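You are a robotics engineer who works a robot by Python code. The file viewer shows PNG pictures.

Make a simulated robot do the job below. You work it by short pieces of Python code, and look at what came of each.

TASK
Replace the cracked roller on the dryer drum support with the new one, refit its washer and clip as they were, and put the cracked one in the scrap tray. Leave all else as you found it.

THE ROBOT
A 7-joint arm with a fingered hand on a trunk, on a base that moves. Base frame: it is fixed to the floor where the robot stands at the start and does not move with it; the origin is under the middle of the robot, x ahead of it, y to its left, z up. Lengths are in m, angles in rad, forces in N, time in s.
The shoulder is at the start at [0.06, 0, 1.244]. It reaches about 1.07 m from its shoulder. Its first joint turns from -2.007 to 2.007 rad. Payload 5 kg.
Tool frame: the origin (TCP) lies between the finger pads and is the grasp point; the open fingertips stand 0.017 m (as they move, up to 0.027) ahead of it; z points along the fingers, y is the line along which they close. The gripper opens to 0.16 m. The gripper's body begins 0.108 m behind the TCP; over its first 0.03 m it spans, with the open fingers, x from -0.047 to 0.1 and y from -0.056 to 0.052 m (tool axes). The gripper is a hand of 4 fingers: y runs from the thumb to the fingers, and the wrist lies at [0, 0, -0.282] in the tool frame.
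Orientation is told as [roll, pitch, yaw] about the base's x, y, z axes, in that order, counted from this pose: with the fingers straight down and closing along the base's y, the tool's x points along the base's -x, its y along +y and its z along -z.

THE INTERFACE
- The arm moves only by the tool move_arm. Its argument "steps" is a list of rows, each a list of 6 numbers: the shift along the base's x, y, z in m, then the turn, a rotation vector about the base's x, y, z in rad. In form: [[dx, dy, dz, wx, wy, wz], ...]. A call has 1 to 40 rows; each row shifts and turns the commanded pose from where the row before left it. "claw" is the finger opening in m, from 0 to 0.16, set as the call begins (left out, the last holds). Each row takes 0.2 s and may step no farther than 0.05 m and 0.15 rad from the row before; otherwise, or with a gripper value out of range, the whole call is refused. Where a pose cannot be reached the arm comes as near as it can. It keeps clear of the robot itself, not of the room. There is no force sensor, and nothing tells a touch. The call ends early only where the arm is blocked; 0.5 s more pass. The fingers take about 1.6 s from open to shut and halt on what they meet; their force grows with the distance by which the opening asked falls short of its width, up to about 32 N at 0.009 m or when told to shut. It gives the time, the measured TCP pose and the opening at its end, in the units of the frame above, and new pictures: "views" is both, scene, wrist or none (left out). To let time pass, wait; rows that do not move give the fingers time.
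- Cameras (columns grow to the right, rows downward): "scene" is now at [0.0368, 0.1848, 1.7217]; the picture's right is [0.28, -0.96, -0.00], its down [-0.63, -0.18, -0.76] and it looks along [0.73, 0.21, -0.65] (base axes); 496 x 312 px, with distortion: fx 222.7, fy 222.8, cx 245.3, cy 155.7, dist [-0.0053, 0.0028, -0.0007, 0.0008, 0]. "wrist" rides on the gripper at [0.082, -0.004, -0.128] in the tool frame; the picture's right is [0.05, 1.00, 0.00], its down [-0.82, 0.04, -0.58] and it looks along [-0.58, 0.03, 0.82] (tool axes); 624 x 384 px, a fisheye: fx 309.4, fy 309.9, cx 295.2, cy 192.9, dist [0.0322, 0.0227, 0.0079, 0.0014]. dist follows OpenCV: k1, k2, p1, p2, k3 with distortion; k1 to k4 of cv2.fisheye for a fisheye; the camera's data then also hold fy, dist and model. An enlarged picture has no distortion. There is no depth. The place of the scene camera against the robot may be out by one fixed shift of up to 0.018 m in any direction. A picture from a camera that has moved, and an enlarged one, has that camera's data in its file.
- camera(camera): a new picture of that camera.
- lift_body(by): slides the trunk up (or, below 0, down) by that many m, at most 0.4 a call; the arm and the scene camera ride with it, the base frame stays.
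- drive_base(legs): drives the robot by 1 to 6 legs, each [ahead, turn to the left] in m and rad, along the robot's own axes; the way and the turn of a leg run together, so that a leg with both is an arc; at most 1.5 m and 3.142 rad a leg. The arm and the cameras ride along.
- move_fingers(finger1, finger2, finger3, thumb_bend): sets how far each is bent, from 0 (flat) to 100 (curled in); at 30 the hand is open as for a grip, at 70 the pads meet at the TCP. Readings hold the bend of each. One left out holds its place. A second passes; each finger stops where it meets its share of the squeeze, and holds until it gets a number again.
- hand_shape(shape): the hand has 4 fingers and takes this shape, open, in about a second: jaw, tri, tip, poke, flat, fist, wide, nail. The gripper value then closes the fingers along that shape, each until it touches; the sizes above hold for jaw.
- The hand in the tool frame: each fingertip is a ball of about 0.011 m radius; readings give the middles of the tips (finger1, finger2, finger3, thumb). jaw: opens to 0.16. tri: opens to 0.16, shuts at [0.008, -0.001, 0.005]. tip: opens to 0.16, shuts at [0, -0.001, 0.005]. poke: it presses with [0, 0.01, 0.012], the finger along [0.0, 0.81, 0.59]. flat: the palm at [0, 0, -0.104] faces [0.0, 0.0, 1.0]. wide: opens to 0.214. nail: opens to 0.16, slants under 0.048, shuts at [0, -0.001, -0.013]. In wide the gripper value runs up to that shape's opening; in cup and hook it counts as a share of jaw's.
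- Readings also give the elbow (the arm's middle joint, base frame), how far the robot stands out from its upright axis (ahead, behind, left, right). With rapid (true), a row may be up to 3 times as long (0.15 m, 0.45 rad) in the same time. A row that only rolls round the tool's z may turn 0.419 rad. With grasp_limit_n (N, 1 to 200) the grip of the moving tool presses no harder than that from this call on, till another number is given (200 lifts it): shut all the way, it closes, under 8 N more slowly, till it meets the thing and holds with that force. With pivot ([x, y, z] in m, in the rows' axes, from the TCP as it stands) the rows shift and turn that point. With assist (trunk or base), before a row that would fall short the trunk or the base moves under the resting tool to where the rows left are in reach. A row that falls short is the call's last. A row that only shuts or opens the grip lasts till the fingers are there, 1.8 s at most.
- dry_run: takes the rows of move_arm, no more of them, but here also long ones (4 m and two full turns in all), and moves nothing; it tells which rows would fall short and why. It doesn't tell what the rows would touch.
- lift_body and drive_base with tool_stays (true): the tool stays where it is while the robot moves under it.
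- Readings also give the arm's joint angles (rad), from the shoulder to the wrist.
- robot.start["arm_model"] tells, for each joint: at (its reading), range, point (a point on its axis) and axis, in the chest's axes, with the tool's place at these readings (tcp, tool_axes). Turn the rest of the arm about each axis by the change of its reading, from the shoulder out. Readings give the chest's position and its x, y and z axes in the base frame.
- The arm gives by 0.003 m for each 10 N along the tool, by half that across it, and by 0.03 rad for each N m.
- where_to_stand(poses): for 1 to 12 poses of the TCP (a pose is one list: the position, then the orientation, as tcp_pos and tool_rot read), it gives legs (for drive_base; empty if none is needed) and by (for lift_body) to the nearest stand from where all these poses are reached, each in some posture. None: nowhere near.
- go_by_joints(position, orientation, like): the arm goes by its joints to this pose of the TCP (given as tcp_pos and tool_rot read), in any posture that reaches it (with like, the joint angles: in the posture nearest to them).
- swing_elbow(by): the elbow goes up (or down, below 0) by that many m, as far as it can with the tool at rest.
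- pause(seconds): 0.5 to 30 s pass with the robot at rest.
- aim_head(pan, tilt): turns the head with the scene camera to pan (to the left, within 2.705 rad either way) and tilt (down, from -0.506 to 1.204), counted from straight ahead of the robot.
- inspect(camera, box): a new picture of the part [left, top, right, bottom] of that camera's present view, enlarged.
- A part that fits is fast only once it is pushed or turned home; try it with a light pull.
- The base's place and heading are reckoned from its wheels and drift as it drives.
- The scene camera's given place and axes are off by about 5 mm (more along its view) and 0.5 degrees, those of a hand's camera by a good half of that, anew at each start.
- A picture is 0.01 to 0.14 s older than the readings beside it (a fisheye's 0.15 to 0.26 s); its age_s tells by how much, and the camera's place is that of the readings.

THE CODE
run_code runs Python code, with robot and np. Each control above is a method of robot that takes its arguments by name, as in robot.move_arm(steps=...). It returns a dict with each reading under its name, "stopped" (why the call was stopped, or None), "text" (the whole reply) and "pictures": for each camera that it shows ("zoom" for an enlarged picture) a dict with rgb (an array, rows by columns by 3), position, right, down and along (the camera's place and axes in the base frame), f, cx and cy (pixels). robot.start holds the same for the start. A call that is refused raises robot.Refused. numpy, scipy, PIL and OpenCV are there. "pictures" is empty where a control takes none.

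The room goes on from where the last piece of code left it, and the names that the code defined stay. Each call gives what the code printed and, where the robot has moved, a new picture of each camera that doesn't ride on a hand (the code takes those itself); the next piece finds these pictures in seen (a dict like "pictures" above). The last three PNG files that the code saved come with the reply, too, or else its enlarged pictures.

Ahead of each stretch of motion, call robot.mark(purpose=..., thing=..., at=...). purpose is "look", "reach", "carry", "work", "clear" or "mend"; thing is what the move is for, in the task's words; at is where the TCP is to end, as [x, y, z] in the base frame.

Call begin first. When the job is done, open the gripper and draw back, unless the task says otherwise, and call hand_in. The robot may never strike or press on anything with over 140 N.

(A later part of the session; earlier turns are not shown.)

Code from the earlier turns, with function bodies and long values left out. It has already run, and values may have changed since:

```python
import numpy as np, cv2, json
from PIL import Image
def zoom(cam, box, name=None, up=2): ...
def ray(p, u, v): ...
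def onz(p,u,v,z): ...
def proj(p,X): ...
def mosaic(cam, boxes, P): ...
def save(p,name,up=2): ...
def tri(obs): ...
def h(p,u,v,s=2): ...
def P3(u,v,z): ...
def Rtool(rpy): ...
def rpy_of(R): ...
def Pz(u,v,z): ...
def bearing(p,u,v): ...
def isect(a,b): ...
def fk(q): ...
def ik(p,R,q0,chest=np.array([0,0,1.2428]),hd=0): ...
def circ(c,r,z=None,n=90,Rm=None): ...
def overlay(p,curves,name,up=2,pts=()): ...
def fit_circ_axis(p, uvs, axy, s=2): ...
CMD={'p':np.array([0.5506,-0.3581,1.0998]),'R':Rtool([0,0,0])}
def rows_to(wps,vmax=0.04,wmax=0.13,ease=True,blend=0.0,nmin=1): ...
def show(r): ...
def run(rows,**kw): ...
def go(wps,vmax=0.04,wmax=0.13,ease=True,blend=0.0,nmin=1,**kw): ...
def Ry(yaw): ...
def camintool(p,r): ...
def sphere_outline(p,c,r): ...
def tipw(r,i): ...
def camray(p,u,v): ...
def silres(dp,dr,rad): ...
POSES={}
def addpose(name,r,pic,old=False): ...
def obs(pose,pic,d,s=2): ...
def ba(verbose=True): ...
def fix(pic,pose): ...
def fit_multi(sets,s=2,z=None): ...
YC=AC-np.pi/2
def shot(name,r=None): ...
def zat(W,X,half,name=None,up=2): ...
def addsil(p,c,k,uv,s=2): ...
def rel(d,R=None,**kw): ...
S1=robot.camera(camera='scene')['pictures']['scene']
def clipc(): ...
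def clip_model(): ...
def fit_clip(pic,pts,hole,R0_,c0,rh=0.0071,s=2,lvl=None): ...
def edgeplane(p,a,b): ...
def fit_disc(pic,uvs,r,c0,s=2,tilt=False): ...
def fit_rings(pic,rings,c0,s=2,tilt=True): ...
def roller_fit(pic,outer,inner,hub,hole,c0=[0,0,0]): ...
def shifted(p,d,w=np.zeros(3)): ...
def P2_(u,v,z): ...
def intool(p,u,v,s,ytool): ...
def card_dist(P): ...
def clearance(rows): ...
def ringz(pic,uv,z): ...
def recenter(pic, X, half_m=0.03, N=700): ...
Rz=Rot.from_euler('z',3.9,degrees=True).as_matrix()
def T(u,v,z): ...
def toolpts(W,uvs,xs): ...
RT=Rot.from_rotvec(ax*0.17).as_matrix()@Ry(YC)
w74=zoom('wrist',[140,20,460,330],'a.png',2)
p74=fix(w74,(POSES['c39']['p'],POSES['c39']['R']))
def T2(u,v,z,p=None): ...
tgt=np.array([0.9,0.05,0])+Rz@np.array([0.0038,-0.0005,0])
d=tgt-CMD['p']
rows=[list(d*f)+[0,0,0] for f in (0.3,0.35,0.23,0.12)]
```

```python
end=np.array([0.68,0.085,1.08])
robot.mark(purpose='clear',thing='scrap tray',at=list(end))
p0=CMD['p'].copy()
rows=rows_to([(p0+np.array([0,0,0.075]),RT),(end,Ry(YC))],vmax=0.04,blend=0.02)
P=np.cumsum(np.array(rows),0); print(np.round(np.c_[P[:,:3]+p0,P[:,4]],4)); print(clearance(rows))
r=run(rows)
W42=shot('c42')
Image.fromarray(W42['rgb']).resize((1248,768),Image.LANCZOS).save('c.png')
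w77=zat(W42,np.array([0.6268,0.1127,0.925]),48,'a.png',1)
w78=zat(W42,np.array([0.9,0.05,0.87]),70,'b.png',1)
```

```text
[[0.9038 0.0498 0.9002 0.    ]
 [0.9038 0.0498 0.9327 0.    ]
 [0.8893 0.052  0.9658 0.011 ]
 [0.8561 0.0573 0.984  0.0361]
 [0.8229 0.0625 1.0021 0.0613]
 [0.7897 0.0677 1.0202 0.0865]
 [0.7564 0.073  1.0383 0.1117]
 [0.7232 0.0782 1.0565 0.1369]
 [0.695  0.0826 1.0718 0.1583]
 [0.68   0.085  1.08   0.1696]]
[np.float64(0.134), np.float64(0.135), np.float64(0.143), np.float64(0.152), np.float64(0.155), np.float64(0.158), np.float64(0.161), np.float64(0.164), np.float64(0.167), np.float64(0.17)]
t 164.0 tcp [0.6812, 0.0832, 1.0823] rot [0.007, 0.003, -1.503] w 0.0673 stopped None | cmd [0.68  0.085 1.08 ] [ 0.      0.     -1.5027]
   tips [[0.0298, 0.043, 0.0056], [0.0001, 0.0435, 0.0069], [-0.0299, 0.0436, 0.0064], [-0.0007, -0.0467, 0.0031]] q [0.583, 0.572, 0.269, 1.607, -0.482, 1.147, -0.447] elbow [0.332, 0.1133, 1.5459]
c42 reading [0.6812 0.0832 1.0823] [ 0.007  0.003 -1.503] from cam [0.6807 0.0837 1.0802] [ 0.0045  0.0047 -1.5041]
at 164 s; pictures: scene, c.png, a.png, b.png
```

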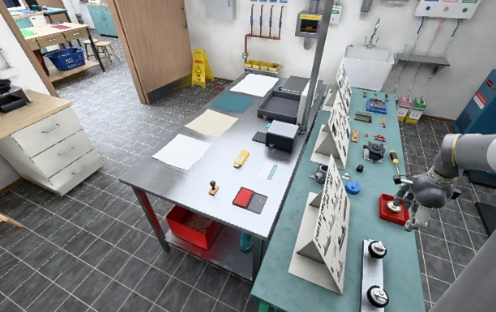

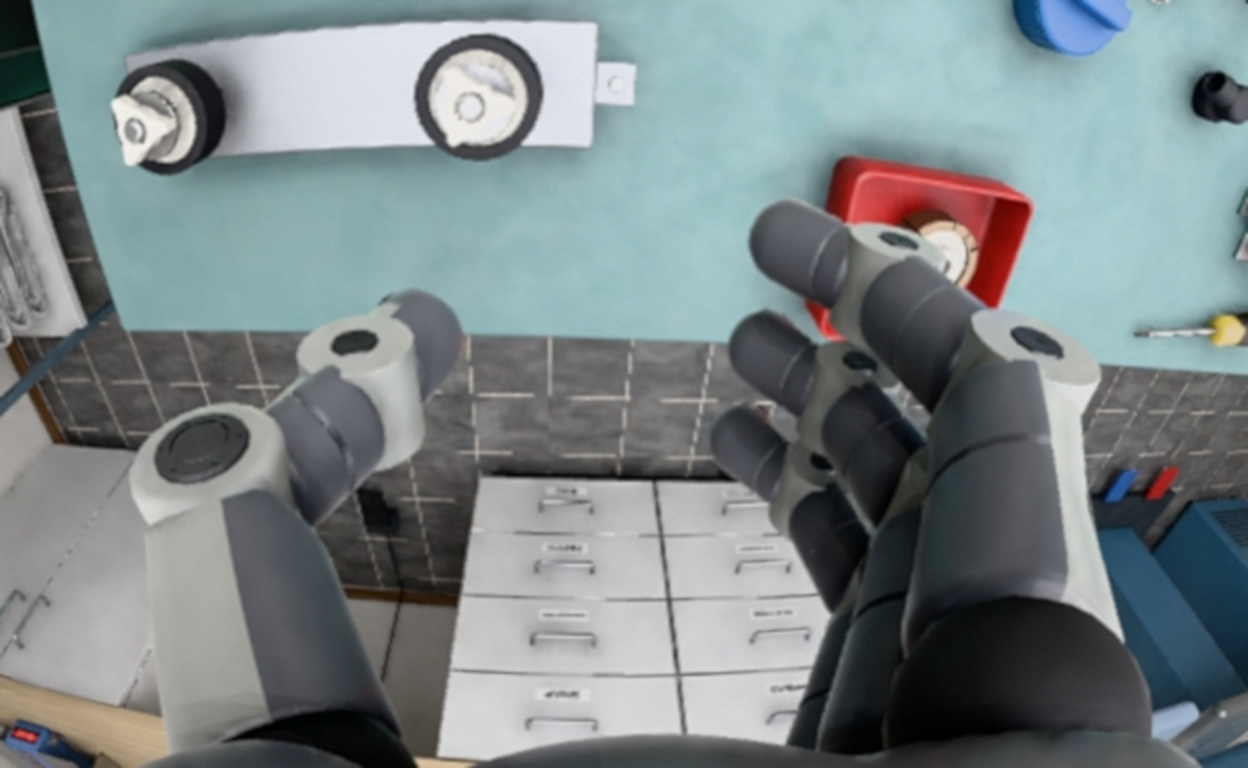

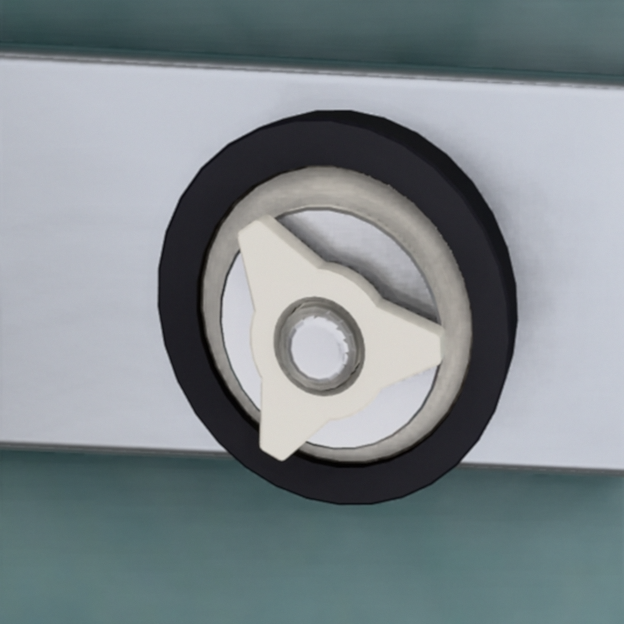

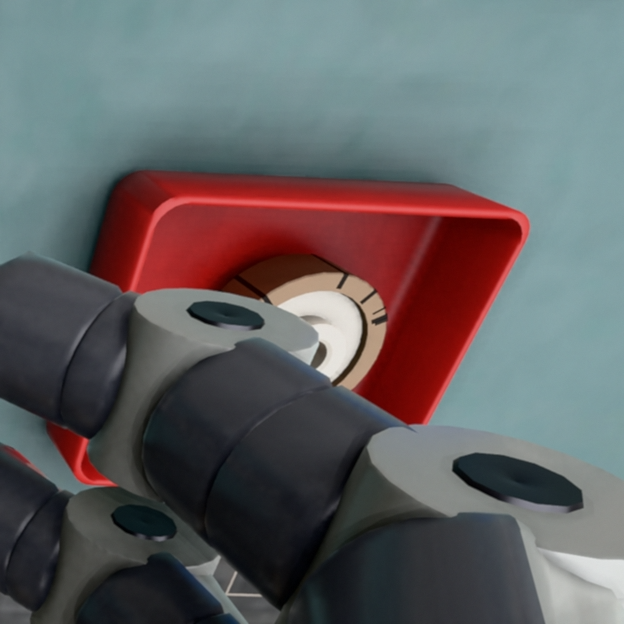

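```python
Sn=robot.camera(camera='scene')['pictures']['scene']
a=Image.fromarray(S1['rgb'][60:312,270:450]).resize((720,1008),Image.LANCZOS); b=Image.fromarray(Sn['rgb'][60:312,270:450]).resize((720,1008),Image.LANCZOS)
Image.fromarray(np.hstack([np.array(a),np.array(b)])).save('a.png')
s7=zoom('scene',[340,232,415,310],'b.png',2)
p78=fix(w78,(POSES['c42']['p'],POSES['c42']['R']))
print([np.round(Rz.T@(onz(p78,u,v,0.886)-np.array([0.9,0.05,0])),4) for u,v in [(140,270),(250,205),(470,217),(480,310)]])
```

```text
[array([-0.0661,  0.0311,  0.886 ]), array([-0.0364,  0.054 ,  0.886 ]), array([0.0383, 0.0535, 0.886 ]), array([0.0579, 0.0225, 0.886 ])]
at 164 s; pictures: a.png, b.png
```

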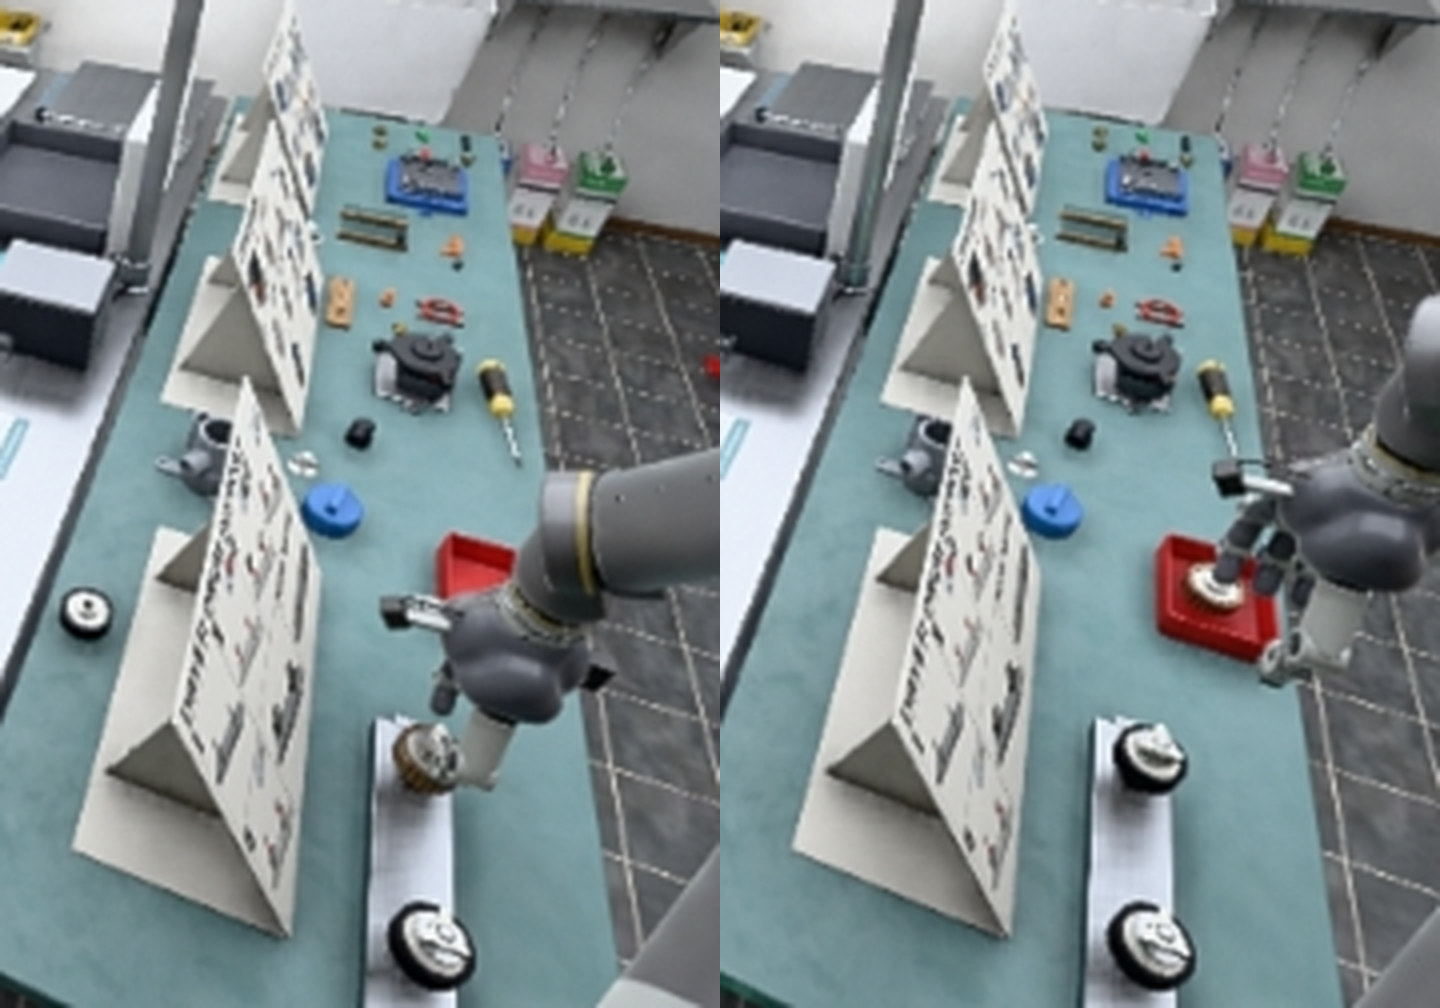

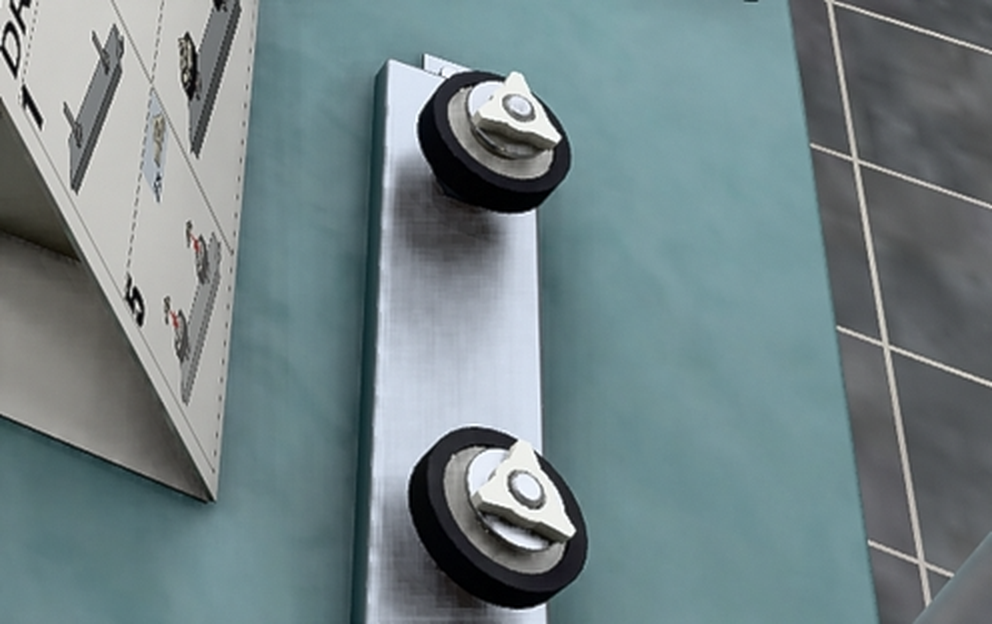

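Request:
hand_in()

```text
Handed in.
```

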